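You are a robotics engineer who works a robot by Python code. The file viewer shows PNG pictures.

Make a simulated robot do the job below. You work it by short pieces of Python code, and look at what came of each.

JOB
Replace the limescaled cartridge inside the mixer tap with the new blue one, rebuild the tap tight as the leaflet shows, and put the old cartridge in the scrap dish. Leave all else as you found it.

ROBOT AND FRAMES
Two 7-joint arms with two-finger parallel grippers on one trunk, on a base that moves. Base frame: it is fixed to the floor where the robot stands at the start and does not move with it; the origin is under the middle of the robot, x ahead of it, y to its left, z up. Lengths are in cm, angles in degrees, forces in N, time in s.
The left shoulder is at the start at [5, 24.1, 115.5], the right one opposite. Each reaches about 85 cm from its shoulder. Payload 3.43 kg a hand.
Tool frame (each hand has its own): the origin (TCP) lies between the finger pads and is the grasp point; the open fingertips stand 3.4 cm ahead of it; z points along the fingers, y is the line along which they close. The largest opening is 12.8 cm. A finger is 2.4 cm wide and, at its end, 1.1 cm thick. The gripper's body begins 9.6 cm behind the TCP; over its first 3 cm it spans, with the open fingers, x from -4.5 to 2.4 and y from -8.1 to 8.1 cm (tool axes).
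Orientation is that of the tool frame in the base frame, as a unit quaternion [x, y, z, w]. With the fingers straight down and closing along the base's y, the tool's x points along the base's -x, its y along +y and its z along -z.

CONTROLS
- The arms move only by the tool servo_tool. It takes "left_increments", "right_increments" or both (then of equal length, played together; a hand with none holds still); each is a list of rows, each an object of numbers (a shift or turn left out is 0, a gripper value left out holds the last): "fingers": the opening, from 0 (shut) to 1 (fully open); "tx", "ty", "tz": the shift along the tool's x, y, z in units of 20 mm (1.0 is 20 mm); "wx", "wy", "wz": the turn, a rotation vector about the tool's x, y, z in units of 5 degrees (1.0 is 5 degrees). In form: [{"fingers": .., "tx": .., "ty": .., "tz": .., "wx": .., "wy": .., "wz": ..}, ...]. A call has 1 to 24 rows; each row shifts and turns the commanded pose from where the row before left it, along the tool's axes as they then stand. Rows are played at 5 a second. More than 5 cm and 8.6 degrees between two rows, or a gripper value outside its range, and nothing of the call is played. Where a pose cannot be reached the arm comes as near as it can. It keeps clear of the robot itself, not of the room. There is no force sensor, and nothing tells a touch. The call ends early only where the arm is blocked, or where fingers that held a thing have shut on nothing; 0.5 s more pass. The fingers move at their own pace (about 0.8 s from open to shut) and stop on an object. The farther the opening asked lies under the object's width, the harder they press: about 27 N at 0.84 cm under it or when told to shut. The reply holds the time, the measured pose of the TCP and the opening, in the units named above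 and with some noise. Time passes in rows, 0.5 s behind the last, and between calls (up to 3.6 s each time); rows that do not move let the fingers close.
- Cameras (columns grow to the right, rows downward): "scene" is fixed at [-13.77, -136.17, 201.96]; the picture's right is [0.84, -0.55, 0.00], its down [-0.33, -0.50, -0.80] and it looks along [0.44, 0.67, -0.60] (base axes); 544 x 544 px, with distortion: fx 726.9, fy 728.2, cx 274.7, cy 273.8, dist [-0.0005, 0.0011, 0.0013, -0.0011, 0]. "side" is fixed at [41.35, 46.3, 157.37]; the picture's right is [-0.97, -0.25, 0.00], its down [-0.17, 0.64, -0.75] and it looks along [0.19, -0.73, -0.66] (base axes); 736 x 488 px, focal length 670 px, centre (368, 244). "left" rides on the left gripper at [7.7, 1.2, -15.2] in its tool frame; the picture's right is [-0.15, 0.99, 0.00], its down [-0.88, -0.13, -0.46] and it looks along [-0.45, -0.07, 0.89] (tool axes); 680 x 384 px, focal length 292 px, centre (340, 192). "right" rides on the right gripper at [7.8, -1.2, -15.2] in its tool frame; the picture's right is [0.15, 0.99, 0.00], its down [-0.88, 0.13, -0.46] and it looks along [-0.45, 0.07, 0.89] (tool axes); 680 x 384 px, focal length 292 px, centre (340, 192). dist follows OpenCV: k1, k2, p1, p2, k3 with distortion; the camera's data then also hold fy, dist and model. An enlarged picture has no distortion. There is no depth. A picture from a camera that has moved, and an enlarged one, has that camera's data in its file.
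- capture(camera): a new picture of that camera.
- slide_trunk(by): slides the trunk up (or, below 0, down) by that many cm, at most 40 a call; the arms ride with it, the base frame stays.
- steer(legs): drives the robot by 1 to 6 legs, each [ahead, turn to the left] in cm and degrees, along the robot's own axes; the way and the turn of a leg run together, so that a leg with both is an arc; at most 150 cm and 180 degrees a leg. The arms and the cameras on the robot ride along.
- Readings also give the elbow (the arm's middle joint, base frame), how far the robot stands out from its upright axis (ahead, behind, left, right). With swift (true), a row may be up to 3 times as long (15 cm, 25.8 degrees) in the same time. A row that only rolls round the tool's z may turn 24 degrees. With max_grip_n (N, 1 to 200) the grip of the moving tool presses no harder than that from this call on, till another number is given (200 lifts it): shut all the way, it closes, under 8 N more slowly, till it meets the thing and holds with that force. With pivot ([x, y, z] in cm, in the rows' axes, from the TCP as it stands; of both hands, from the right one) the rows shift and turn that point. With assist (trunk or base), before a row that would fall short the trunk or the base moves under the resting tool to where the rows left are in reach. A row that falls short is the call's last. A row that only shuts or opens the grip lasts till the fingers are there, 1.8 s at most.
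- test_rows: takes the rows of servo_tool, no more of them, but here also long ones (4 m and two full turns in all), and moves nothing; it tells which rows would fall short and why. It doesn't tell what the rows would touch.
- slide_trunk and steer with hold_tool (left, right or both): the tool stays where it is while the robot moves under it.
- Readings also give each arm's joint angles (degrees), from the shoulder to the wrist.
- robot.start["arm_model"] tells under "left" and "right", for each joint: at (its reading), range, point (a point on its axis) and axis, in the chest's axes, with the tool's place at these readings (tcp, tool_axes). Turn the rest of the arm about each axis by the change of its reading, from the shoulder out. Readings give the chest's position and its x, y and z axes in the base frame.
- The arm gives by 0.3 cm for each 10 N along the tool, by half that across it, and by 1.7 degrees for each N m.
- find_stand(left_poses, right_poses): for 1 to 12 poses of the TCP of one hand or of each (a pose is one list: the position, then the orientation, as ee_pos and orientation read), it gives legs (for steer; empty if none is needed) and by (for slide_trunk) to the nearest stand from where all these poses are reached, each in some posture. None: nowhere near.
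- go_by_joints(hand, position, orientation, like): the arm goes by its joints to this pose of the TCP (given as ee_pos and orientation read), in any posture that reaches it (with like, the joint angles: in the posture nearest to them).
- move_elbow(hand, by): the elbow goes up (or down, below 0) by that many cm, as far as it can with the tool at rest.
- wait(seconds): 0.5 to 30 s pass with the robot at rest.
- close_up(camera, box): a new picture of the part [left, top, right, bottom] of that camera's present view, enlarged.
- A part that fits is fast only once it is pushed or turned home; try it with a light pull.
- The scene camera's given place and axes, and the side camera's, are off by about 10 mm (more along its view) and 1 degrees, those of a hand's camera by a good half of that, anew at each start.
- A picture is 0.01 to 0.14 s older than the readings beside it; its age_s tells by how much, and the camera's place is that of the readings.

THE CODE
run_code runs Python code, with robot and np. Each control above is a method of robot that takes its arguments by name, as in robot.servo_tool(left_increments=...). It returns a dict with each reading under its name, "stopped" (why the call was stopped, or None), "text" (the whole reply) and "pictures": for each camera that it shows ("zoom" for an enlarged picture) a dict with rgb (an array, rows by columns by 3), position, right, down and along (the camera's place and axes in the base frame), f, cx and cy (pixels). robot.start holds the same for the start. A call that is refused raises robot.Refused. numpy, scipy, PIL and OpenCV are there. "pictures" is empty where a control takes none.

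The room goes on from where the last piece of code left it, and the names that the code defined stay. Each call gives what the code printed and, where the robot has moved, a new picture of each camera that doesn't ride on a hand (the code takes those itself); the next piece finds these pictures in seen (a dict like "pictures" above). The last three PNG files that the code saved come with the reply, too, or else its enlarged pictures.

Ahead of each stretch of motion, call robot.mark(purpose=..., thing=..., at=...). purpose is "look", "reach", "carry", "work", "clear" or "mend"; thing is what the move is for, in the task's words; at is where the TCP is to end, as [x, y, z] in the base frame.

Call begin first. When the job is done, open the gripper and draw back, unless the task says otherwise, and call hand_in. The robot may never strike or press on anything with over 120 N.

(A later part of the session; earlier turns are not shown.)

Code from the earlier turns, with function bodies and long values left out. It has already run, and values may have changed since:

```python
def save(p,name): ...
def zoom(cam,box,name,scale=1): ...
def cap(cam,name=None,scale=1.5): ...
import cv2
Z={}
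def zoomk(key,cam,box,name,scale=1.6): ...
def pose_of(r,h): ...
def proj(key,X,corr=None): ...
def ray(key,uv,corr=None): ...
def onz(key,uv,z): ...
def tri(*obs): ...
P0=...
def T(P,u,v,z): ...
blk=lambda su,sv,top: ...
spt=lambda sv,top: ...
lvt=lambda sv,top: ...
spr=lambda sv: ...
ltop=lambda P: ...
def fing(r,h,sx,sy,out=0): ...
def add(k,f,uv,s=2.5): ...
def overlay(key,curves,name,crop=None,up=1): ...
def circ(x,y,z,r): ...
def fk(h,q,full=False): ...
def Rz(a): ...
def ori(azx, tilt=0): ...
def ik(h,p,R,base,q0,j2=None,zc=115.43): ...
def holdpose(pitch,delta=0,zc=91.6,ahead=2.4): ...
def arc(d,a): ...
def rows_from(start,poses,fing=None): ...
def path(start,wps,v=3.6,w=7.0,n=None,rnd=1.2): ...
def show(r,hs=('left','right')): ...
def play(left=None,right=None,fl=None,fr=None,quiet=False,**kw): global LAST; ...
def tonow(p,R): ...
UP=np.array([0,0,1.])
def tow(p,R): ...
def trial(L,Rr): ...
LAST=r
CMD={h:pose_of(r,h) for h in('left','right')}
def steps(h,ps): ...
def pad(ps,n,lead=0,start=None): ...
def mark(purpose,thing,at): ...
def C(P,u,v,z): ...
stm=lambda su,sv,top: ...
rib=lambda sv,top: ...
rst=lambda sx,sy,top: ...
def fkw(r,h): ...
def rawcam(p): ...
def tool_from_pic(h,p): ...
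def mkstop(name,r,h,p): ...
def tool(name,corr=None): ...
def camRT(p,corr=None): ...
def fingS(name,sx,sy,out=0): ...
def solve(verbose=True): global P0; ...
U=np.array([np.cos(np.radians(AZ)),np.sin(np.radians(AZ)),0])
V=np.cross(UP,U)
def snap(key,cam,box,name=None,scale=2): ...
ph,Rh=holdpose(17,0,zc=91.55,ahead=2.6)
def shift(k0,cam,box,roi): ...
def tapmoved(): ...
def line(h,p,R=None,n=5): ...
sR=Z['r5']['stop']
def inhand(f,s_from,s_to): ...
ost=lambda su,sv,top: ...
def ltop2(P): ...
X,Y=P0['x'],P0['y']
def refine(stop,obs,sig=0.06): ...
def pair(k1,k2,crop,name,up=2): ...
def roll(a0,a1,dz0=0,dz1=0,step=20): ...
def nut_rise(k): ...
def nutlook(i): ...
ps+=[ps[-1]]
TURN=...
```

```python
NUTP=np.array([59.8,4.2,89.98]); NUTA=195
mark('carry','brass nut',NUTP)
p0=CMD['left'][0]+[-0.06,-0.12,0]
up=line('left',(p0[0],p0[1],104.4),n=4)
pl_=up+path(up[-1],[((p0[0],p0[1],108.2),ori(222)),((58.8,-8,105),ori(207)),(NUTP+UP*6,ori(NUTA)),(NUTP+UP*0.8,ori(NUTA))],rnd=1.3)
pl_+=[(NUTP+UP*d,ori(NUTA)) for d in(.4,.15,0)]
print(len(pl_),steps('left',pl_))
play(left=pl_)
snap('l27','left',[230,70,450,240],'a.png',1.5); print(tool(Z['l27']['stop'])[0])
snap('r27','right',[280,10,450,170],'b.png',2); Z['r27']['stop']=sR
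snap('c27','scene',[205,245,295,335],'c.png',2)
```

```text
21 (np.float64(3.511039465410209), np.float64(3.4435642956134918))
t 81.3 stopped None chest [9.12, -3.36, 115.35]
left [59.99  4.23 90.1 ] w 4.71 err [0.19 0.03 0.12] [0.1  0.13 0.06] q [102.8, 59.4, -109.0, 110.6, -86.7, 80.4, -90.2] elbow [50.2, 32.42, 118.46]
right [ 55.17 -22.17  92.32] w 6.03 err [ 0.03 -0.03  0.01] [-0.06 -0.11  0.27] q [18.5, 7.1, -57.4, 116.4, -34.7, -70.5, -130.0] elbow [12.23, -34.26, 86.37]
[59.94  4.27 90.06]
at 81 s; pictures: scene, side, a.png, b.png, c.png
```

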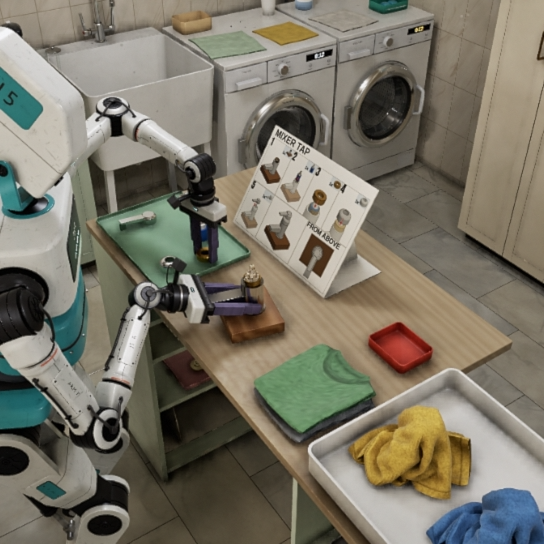

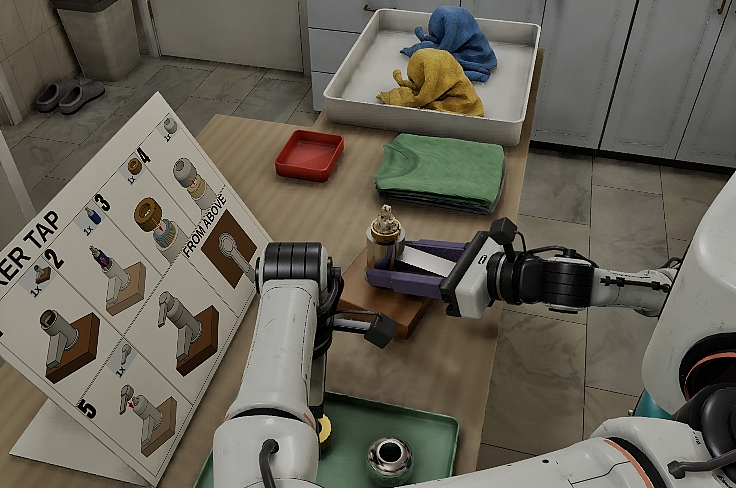

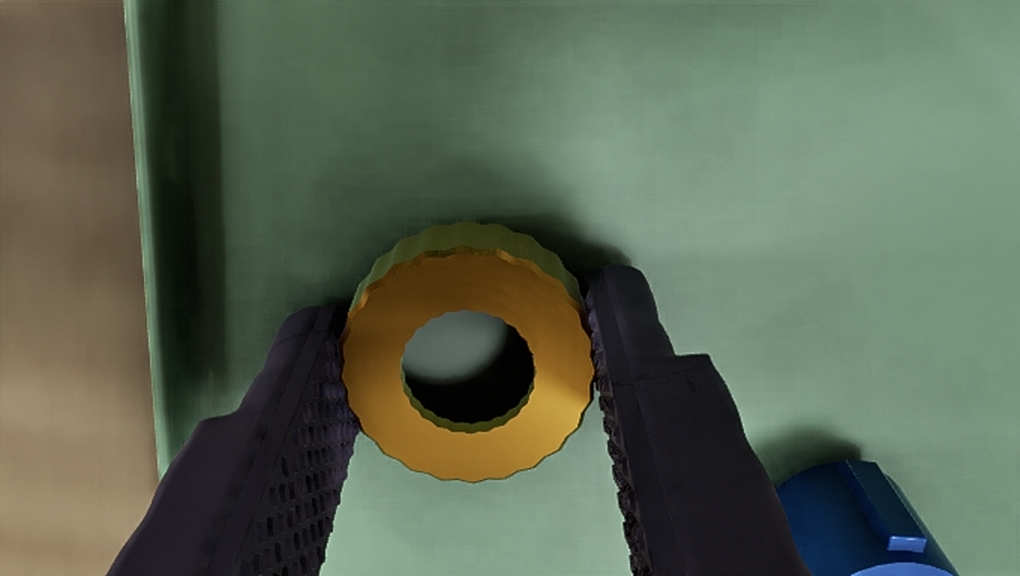

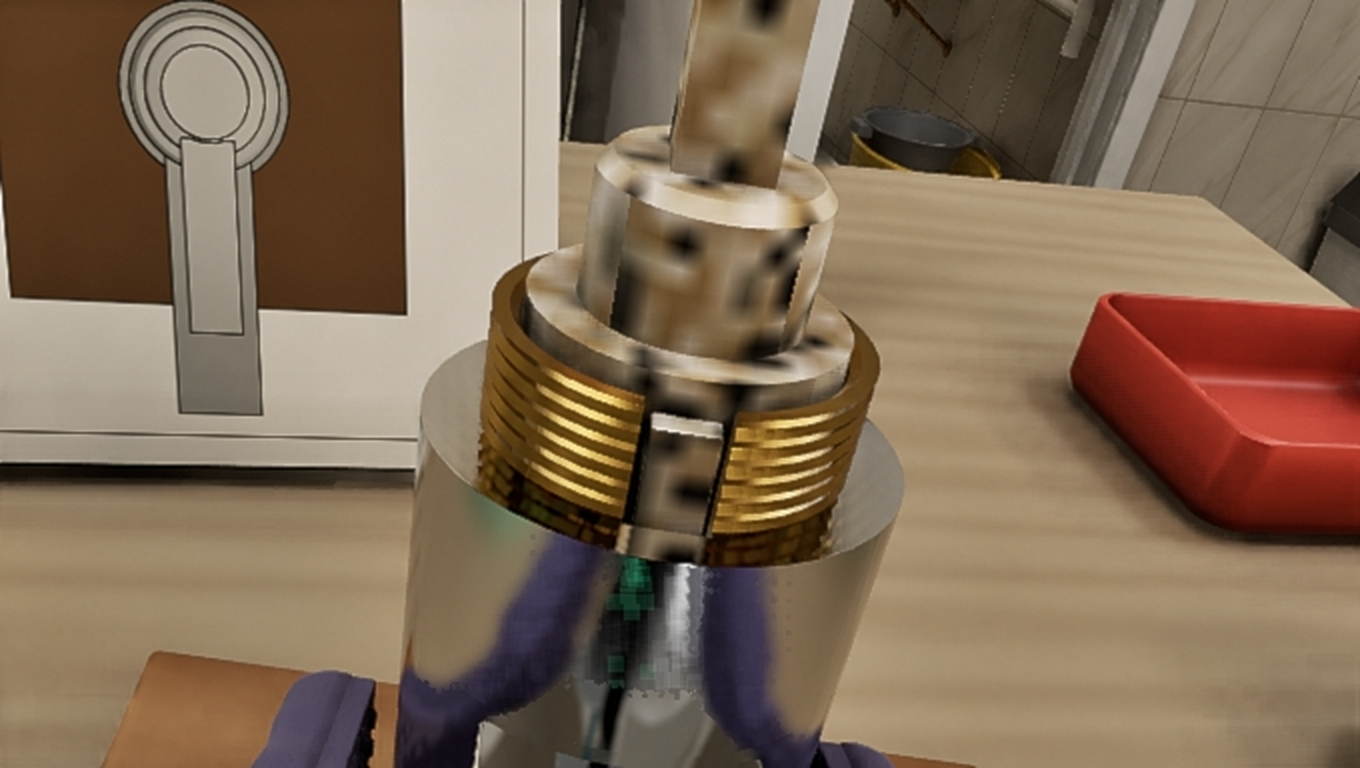

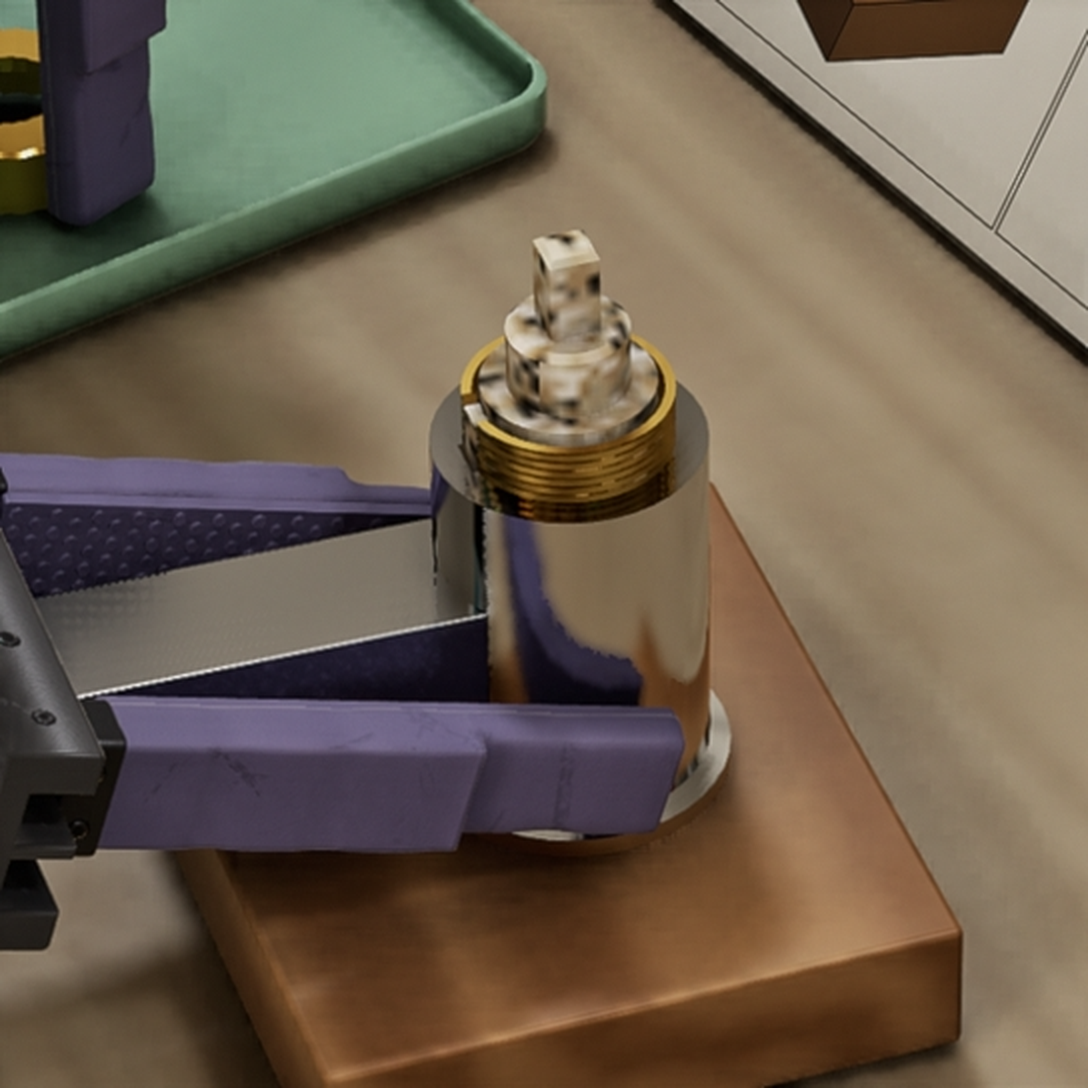

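```python
snap('s27','side',[340,195,430,277])
pc,Rc=holdpose(24,0,zc=101.9,ahead=2.2)
CX,CY,CA=P0['cx'],P0['cy'],P0['cyaw']
mark('reach','old cartridge',pc)
play(left=[CMD['left']],right=[CMD['right']],fl=6.4,fr=8.0,quiet=True)
snap('l28','left',[230,70,450,240])
p0=CMD['left'][0]
pl_=path(CMD['left'],[(p0+UP*8.5,ori(NUTA-4)),((CX,CY,98.3),ori(CA)),((CX,CY,97.3),ori(CA))],rnd=1.5,n=12)
pr_=path(CMD['right'],[(ph+U*0.8+UP*3.5,Rh),(pc+U*0.5,Rc),(pc,Rc)],rnd=1,n=12)
t=robot.test_rows(right_increments=rows_from(CMD['right'],pr_),left_increments=rows_from(CMD['left'],pl_))['text']; print(t)
if t.startswith('every'):
    play(left=pl_,right=pr_,fl=[6.4]*5+[3.6]*7,fr=[8]*10+[6,4.5])
    snap('l29','left',[260,80,420,210]); snap('r29','right',[270,130,420,270]); print(tool(Z['l29']['stop'])[0],tool(Z['r29']['stop'])[0],pc); tapmoved()
    sq=[(1,1),(1,-1),(-1,-1),(-1,1),(1,1)]
    overlay('r29',[[ost(a,b,1)(P0) for a,b in sq],circ(X,Y,99.85,1.2),circ(X,Y,97.15,2.7)],'a.png')
    overlay('l29',[[stm(a,b,1)(P0) for a,b in sq],[rib(1,1)(P0),rib(-1,1)(P0)]],'b.png')
    snap('c29','scene',[205,245,295,335],'c.png',1.5)
```

```text
every row is in reach
t 85.2 stopped None chest [9.18, -3.59, 115.43]
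left [63.81 12.7  97.31] w 3.58 err [0.21 0.07 0.01] [ 0.12 -0.23 -0.06] q [110.6, 70.7, -104.9, 104.9, -82.6, 92.7, -120.4] elbow [46.43, 37.14, 119.34]
right [ 55.69 -22.25 102.84] w 4.51 err [0.01 0.04 0.05] [ 0.01 -0.07  0.37] q [31.2, -5.2, -48.6, 121.7, -20.5, -93.3, -147.0] elbow [20.86, -30.95, 89.61]
[63.86 12.66 97.26] [ 55.72 -22.23 102.86] [ 55.68 -22.29 102.79]
block shift px: side (array([0.99, 1.01], dtype=float32), 0.984) scene (array([-0.23, -0.51], dtype=float32), 0.972)
at 85 s; pictures: scene, side, a.png, b.png, c.png
```

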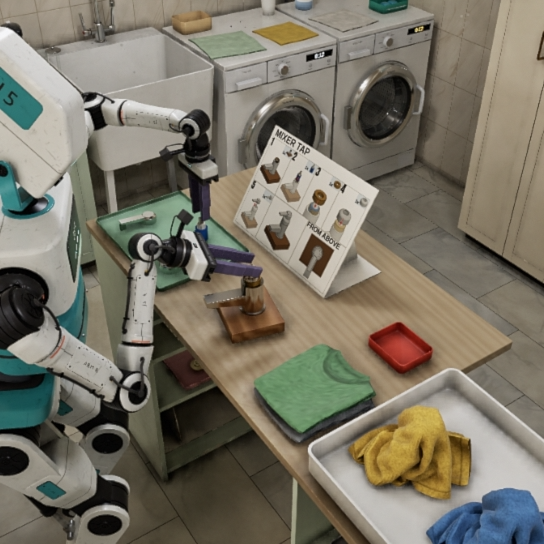

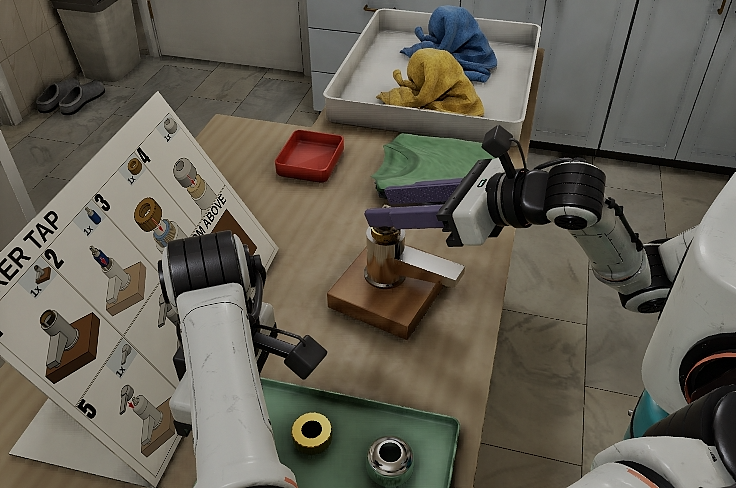

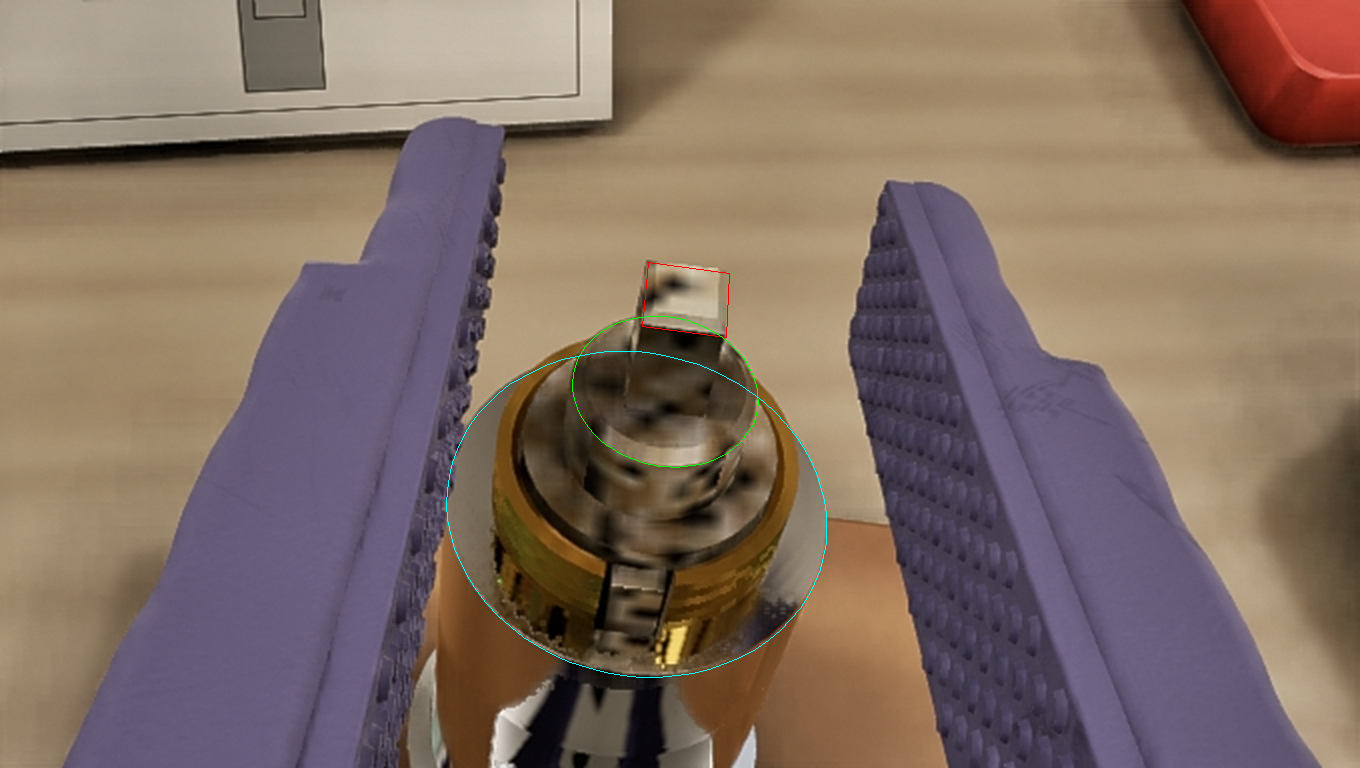

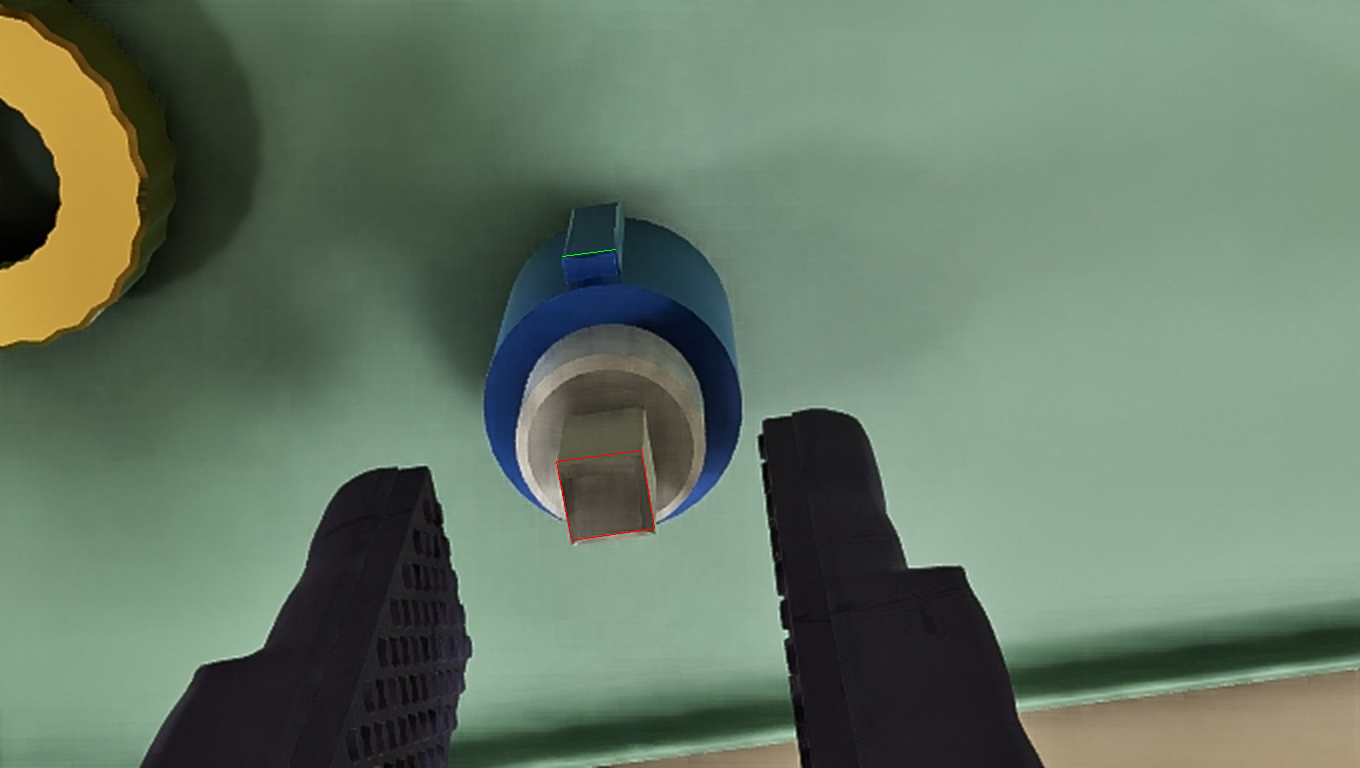

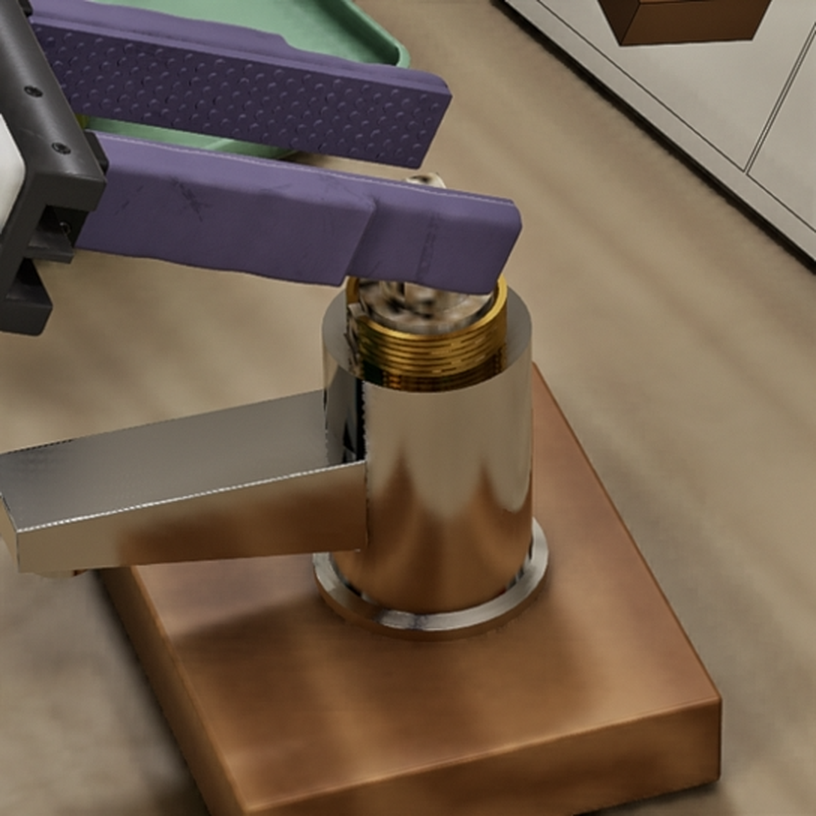

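```python
pc2=pc+V*0.06-UP*0.05
play(right=[(pc2,Rz(-0.2)@Rc)]*2,fr=[3,0])
snap('r30','right',[270,130,420,270]); print(tool(Z['r30']['stop'])[0]); tapmoved()
mark('work','old cartridge',pc2+UP*5)
play(right=line('right',pc2+UP*0.8,n=4))
snap('r31','right',[270,130,420,270],'a.png',1.5); print(tool(Z['r31']['stop'])[0]); tapmoved(); snap('c31','scene',[205,245,295,335],'c.png',1.5)
```

```text
t 86.3 stopped None chest [9.18, -3.6, 115.43]
left [63.79 12.67 97.32] w 3.58 err [0.19 0.04 0.02] [ 0.12 -0.23 -0.06] q [110.6, 70.6, -104.9, 105.0, -82.6, 92.7, -120.3] elbow [46.43, 37.14, 119.34]
right [ 55.85 -22.33 102.81] w 0.92 err [0.19 0.02 0.07] [ 0.05  0.02 -0.1 ] q [31.3, -5.3, -48.7, 121.4, -21.0, -93.5, -146.7] elbow [20.64, -30.8, 89.85]
[ 55.82 -22.34 102.81]
block shift px: side (array([0.11, 0.65], dtype=float32), 0.963) scene (array([ 0.31, -0.33], dtype=float32), 0.973)
t 87.4 stopped None chest [9.18, -3.6, 115.43]
left [63.8  12.66 97.32] w 3.58 err [0.2  0.03 0.02] [ 0.12 -0.23 -0.06] q [110.6, 70.6, -104.9, 105.0, -82.6, 92.7, -120.3] elbow [46.43, 37.14, 119.34]
right [ 55.77 -22.18 103.49] w 0.92 err [ 0.11  0.17 -0.05] [0.08 0.02 0.05] q [32.3, -6.0, -48.4, 121.5, -20.7, -94.7, -147.2] elbow [21.33, -30.73, 90.3]
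[ 55.77 -22.18 103.54]
block shift px: side (array([0.05, 0.63], dtype=float32), 0.959) scene (array([ 0.31, -0.24], dtype=float32), 0.966)
at 87 s; pictures: scene, side, a.png, c.png
```

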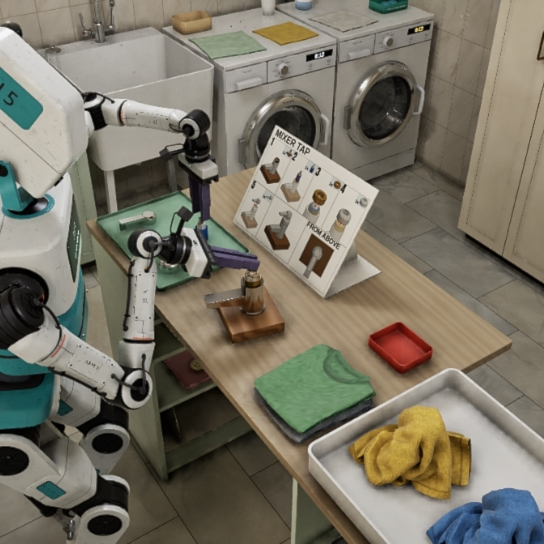

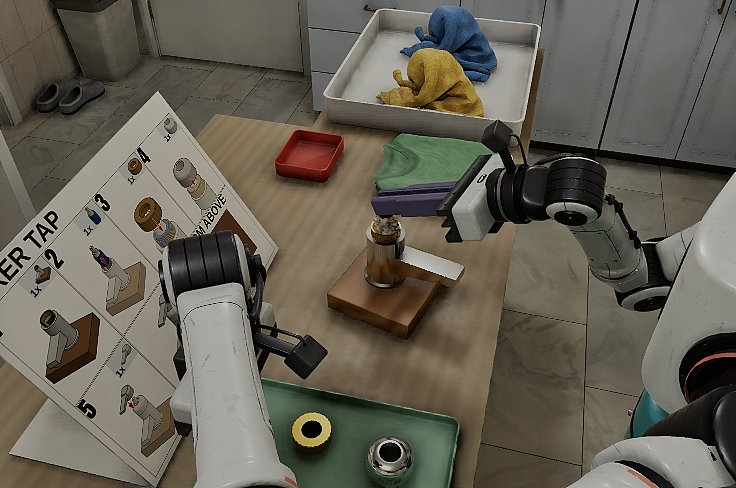

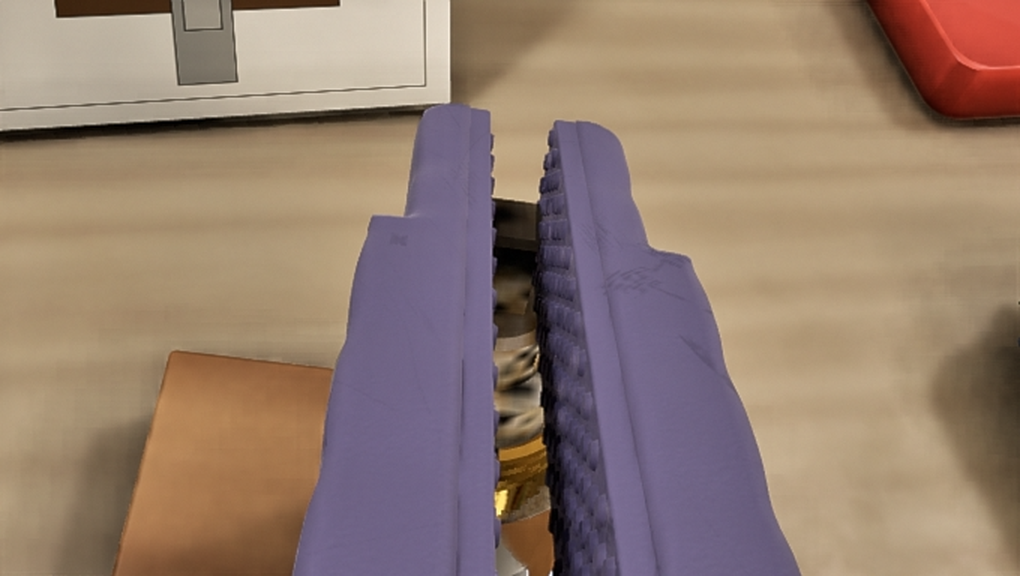

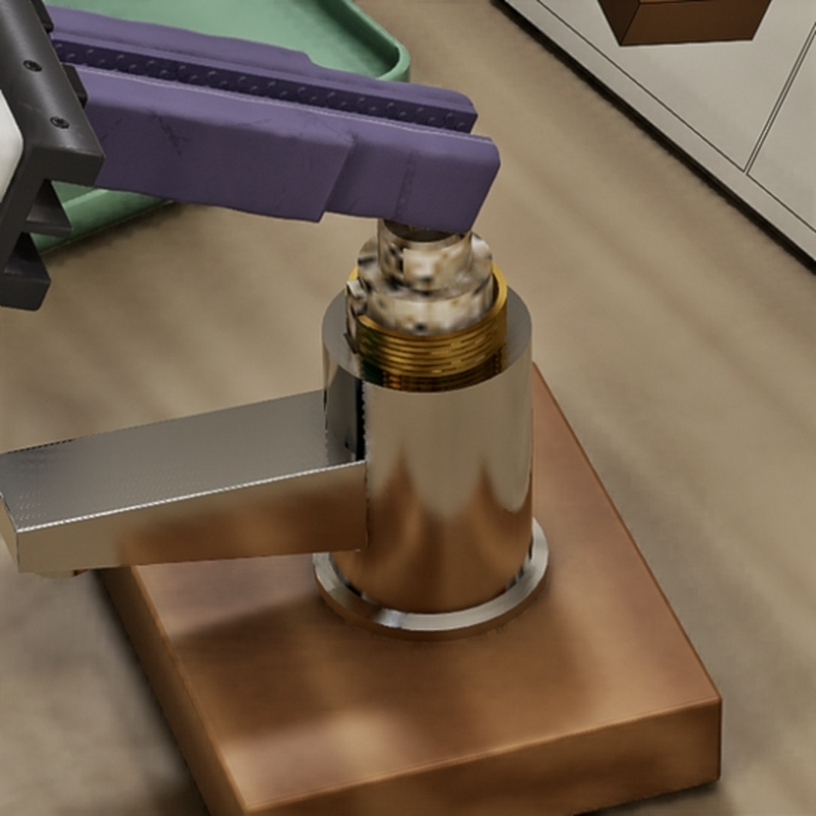

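```python
for z in(88.6,89,89.3):
    print(z,np.mean([onz('s_dish',uv,z) for uv in [(502,470),(838,525),(961,298),(650,253)]],0),np.mean([onz('c_dish',uv,z) for uv in [(164,322),(420,189),(721,428),(455,573)]],0))
print([onz('c_dish',uv,89) for uv in [(164,322),(420,189),(721,428),(455,573)]])
print('shirt',tri(('s0',(505,147)),('c0',(300,432))),tri(('s0',(497,203)),('c0',(255,379))))
Rd=Rz(-8)@CMD['right'][1]
DP=np.array([78.3,-51.0,93.66])-2.1*Rd[:,2]; print(DP)
p0=CMD['right'][0]; R0_=CMD['right'][1]
up=line('right',p0+UP*3.0,n=5)
pr_=up+path(up[-1],[(p0+UP*5.6,R0_),(DP+UP*8+[-2,2.5,0],Rd),(DP+UP*3.5,Rd),(DP+UP*1.0,Rd)],rnd=1.0)
print(len(pr_),steps('right',pr_),[p-p0 for p,_ in pr_[4:9]])
CZ=95.2
offL=tool(Z['l29']['stop'])[0]-CMD['left'][0]; print(offL)
pl_=pad(path(CMD['left'],[(np.array([CX-0.12,CY-0.03,CZ-0.05]),ori(CA))],n=7),len(pr_),8,CMD['left'])
t=robot.test_rows(right_increments=rows_from(CMD['right'],pr_),left_increments=rows_from(CMD['left'],pl_))['text']; print(t)
```

```text
88.6 [ 79.25 -52.03  88.6 ] [ 79.29 -51.36  88.6 ]
89 [ 79.03 -51.46  89.  ] [ 78.96 -51.66  89.  ]
89.3 [ 78.86 -51.03  89.3 ] [ 78.71 -51.88  89.3 ]
[array([ 74.29, -46.13,  89.  ]), array([ 83.47, -45.88,  89.  ]), array([ 83.69, -57.24,  89.  ]), array([ 74.39, -57.39,  89.  ])]
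shirt (array([ 44.54, -60.41,  89.55]), [np.float64(0.09), np.float64(0.09)]) (array([ 44.36, -43.49,  89.71]), [np.float64(0.57), np.float64(0.57)])
[ 76.53 -50.27  94.51]
20 (np.float64(3.507107608259547), np.float64(0.8675755129559505)) [array([0., 0., 3.]), array([ 0.01, -0.01,  3.86]), array([ 0.33, -0.45,  5.24]), array([ 2.06, -2.78,  4.87]), array([ 4.11, -5.54,  4.16])]
[ 0.25  0.03 -0.04]
every row is in reach
at 87 s; pictures: scene, side
```

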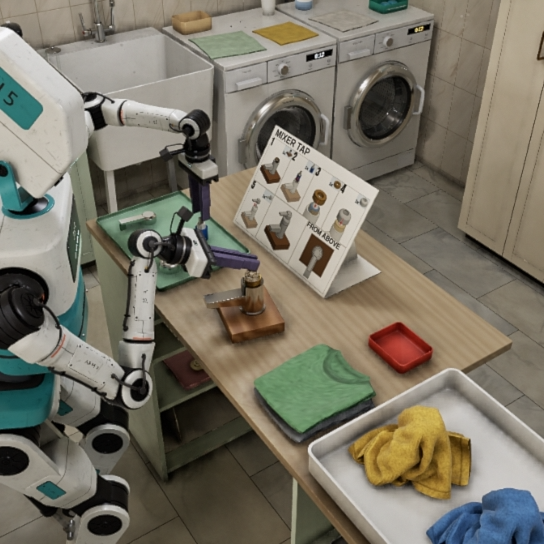

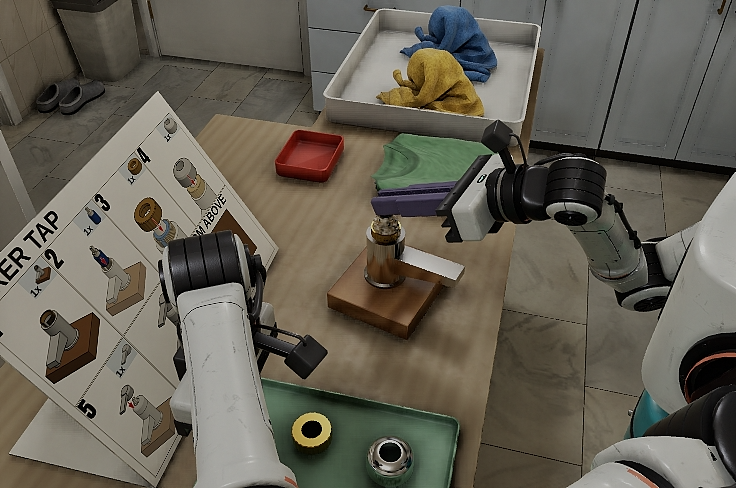

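```python
mark('carry','old cartridge',DP)
play(left=pl_,right=pr_)
snap('l32','left',[260,80,420,210]); snap('r32','right',[200,100,480,300]); print(tool(Z['l32']['stop'])[0],tool(Z['r32']['stop'])[0]); tapmoved()
overlay('l32',[[stm(a,b,1)(P0) for a,b in sq],[rib(1,1)(P0),rib(-1,1)(P0)]],'b.png')
snap('c32','scene',[345,280,445,380],'a.png',1.6); snap('s32','side',[340,195,430,277]);
overlay('s32',[circ(X,Y,98.35,1.8),circ(X,Y,97.15,2.7)],'c.png',[480,60,1060,700],1.5)
```

```text
t 91.8 stopped None chest [9.19, -3.6, 115.43]
left [63.7  12.62 95.17] w 3.58 err [0.22 0.02 0.02] [ 0.12 -0.23 -0.06] q [108.2, 71.0, -105.8, 105.9, -84.2, 89.8, -119.8] elbow [46.69, 37.61, 118.7]
right [ 76.65 -50.14  95.42] w 0.92 err [ 0.12  0.13 -0.09] [-0.29  0.26  0.18] q [55.6, 2.8, -28.5, 54.2, -0.4, -42.8, -152.6] elbow [27.43, -39.35, 99.29]
[63.66 12.57 95.15] [ 76.64 -50.13  95.41]
Traceback (most recent call last):
  File "code52", line 4, in <module>
    snap('l32','left',[260,80,420,210]); snap('r32','right',[200,100,480,300]); print(tool(Z['l32']['stop'])[0],tool(Z['r32']['stop'])[0]); tapmoved()
                                                                                                                                            ~~~~~~~~^^
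  File "code28", line 23, in tapmoved
    def tapmoved(): print('block shift px: side',shift('blk0','side',[320,280,420,345],(20,230,700,470)),'scene',shift('cblk0','scene',[205,265,295,355],(120,390,520,500)))
                                                                                                                 ~~~~~^^^^^^^^^^^^^^^^^^^^^^^^^^^^^^^^^^^^^^^^^^^^^^^^^^^^^
  File "code28", line 22, in shift
    W=np.eye(2,3,dtype='float32'); cc,W=cv2.findTransformECC(a,b,W,cv2.MOTION_TRANSLATION,(3,100,1e-6),None,5); return W[:,2],round(cc,3)
                                        ~~~~~~~~~~~~~~~~~~~~^^^^^^^^^^^^^^^^^^^^^^^^^^^^^^^^^^^^^^^^^^^^^^^^^^
cv2.error: OpenCV(4.12.0) /io/opencv/modules/video/src/ecc.cpp:589: error: (-7:Iterations do not converge) The algorithm stopped before its convergence. The correlation is going to be minimized. Images may be uncorrelated or non-overlapped in function 'findTransformECC'
at 92 s; pictures: scene, side, 227_zoom.png, 228_zoom.png, 229_zoom.png
```

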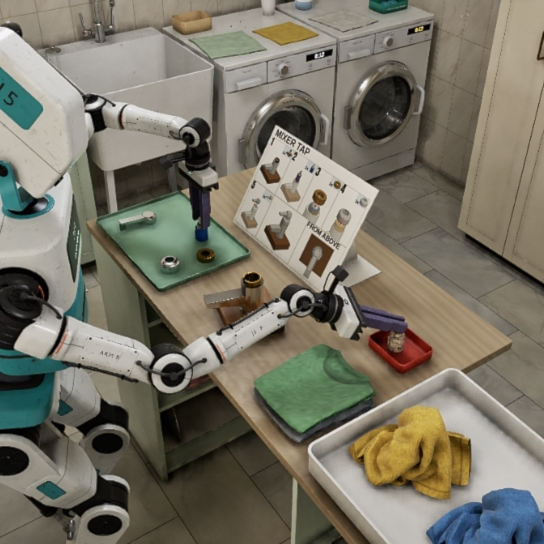

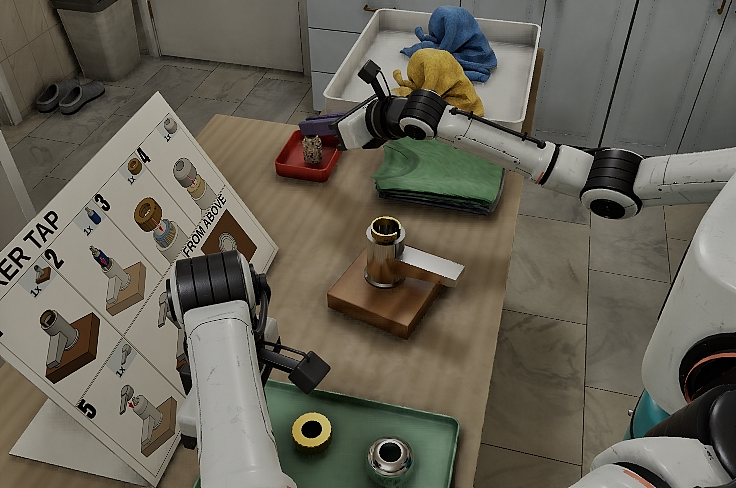

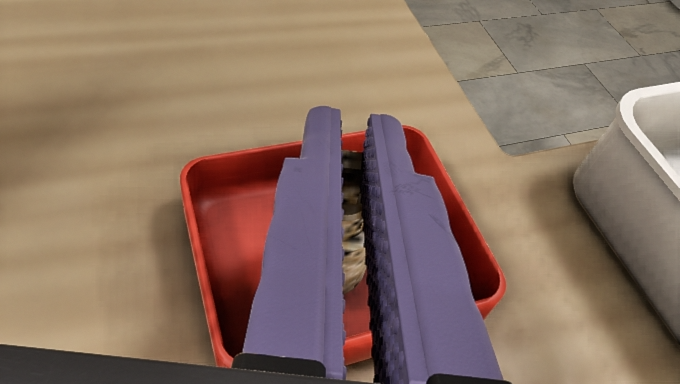

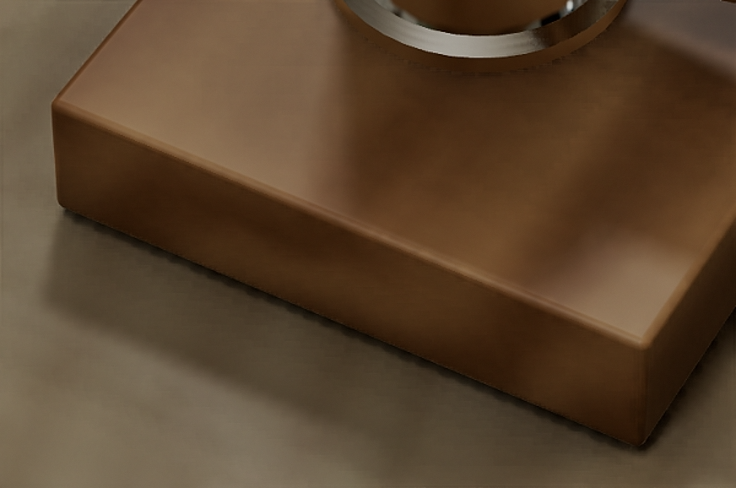

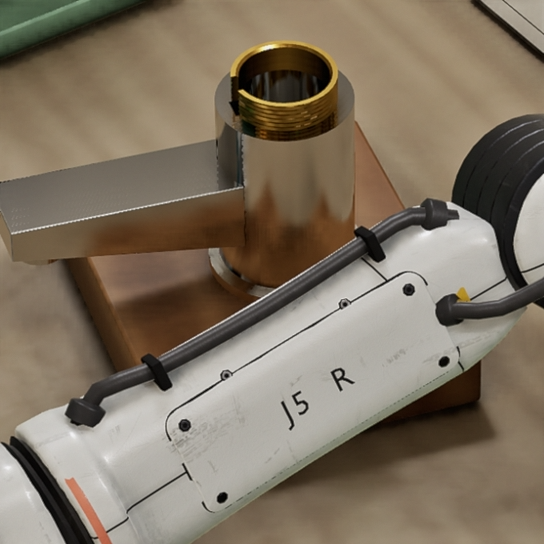

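```python
def tapmoved():
    for a in (('blk0','side',[320,280,420,345],(20,230,700,470)),('cblk0','scene',[205,265,295,355],(120,390,520,500))):
        try: print('block shift px',a[1],shift(*a),end=' ')
        except cv2.error: print(a[1],'hidden',end=' ')
    print()
tapmoved()
overlay('l32',[[stm(a,b,1)(P0) for a,b in sq],[rib(1,1)(P0),rib(-1,1)(P0)]],'b.png')
snap('c32','scene',[345,280,445,380],None,1.6); snap('s32','side',[340,195,430,277]);
sg=Z['r30']['stop']; sd_=Z['r32']['stop']
def carried(pts,s0,s1):
    t0,Ra=tool(s0); t1,Rb=tool(s1); return (np.array(pts)-t0)@Ra@Rb.T+t1
overlay('c32',[carried(circ(X,Y,94.85,1.7),sg,sd_),carried(circ(X,Y,98.55,1.7),sg,sd_)],'a.png',[250,300,700,750],2)
overlay('s32',[circ(X,Y,98.35,1.8),circ(X,Y,97.15,2.7)],'c.png',[480,160,1060,700],1.5)
```

```text
block shift px side (array([0.14, 0.73], dtype=float32), 0.939) scene hidden
at 92 s; pictures: b.png, a.png, c.png
```

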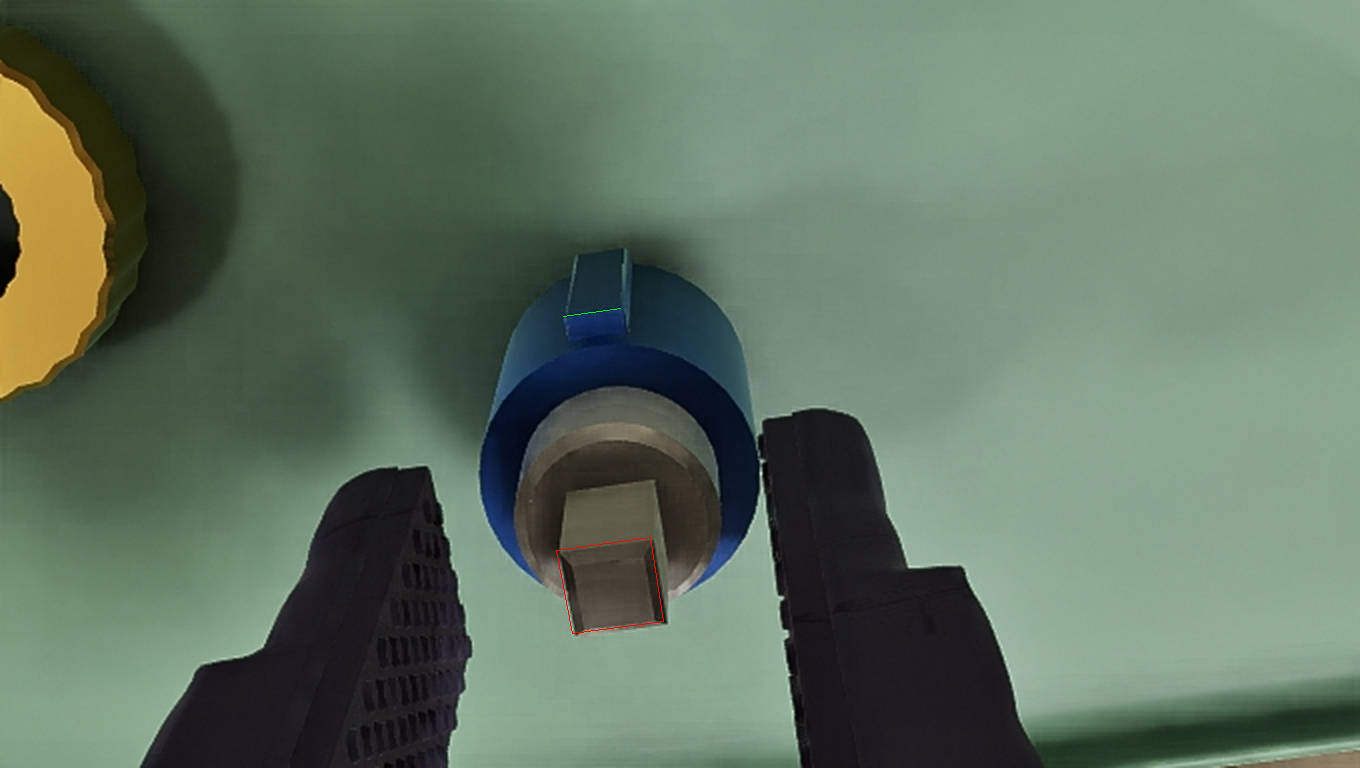

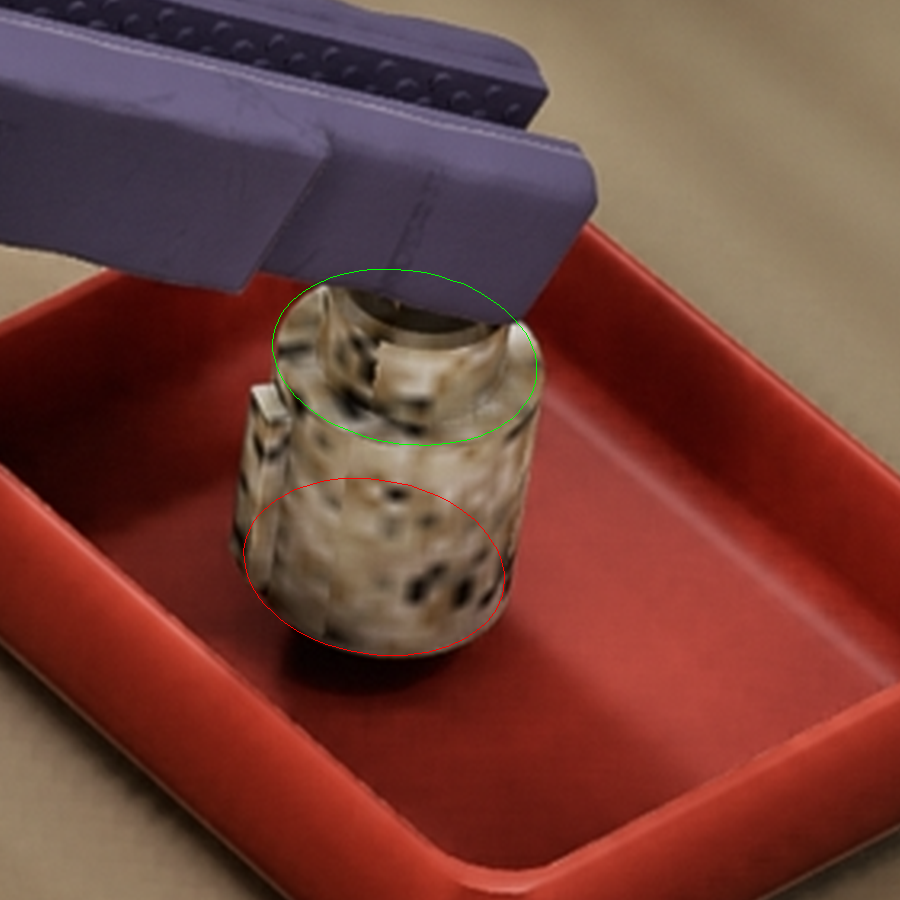

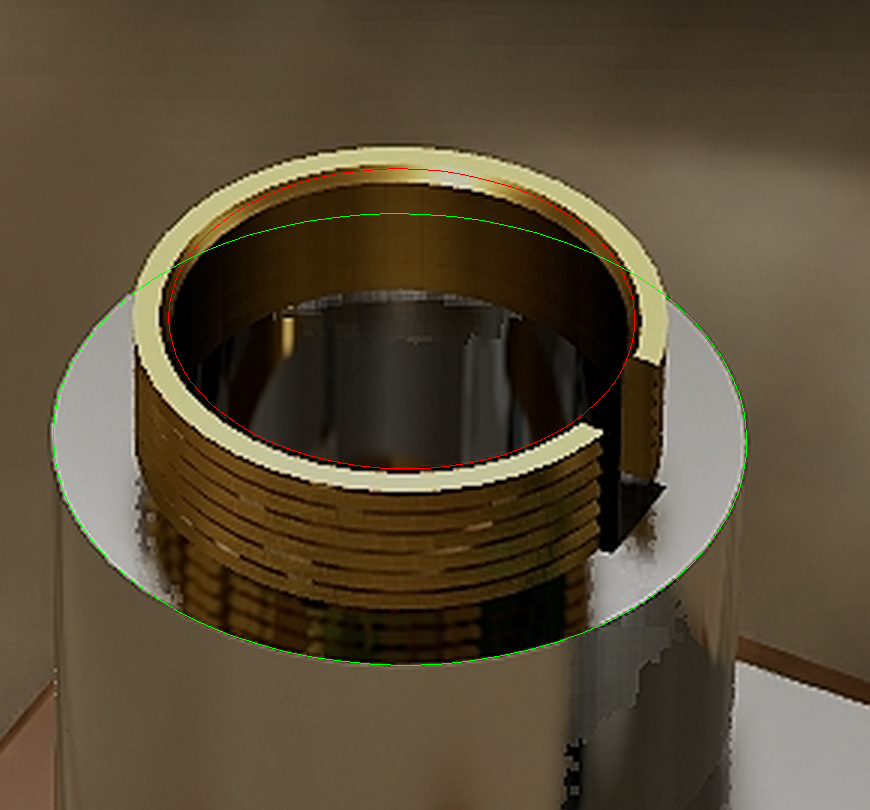

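```python
p0=CMD['right'][0]
pr_=[(p0-UP*d,Rd) for d in(.35,.65,.85,.95)]
pl_=[(CMD['left'][0]+[0,0.05,0],CMD['left'][1])]*4
play(left=pl_,right=pr_,fl=[2.2,2.2,0,0])
snap('r33','right',[200,100,480,300]); print(tool(Z['r33']['stop'])[0])
mark('clear','old cartridge',DP+UP*4)
play(right=[CMD['right']],fr=5.0)
snap('l34','left',[260,80,420,210]); print(tool(Z['l34']['stop'])[0])
overlay('l34',[[stm(a,b,1)(P0) for a,b in sq],[rib(1,1)(P0),rib(-1,1)(P0)]],'b.png')
snap('c34','scene',[345,280,445,380],'a.png',1.6)
```

```text
t 93.0 stopped None chest [9.24, -3.64, 115.42]
left [63.71 12.61 95.17] w 0.93 err [ 0.23 -0.04  0.02] [ 0.12 -0.23 -0.06] q [108.1, 70.9, -105.9, 105.9, -84.3, 89.7, -119.8] elbow [46.65, 37.05, 118.49]
right [ 76.69 -50.29  94.58] w 0.92 err [ 0.16 -0.02  0.02] [-0.25  0.26  0.33] q [54.9, 1.9, -26.8, 53.1, -1.6, -41.5, -153.6] elbow [27.35, -38.43, 99.03]
[ 76.71 -50.26  94.59]
t 94.2 stopped None chest [9.24, -3.63, 115.42]
left [63.71 12.61 95.17] w 0.93 err [ 0.23 -0.04  0.02] [ 0.12 -0.23 -0.06] q [108.1, 70.9, -105.9, 105.9, -84.3, 89.7, -119.8] elbow [46.65, 37.05, 118.49]
right [ 76.73 -50.26  94.55] w 4.96 err [ 0.2   0.01 -0.01] [-0.29  0.26  0.18] q [55.0, 1.8, -26.8, 52.9, -1.7, -41.4, -153.5] elbow [27.41, -38.71, 99.18]
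[63.69 12.55 95.12]
at 94 s; pictures: scene, side, b.png, a.png
```

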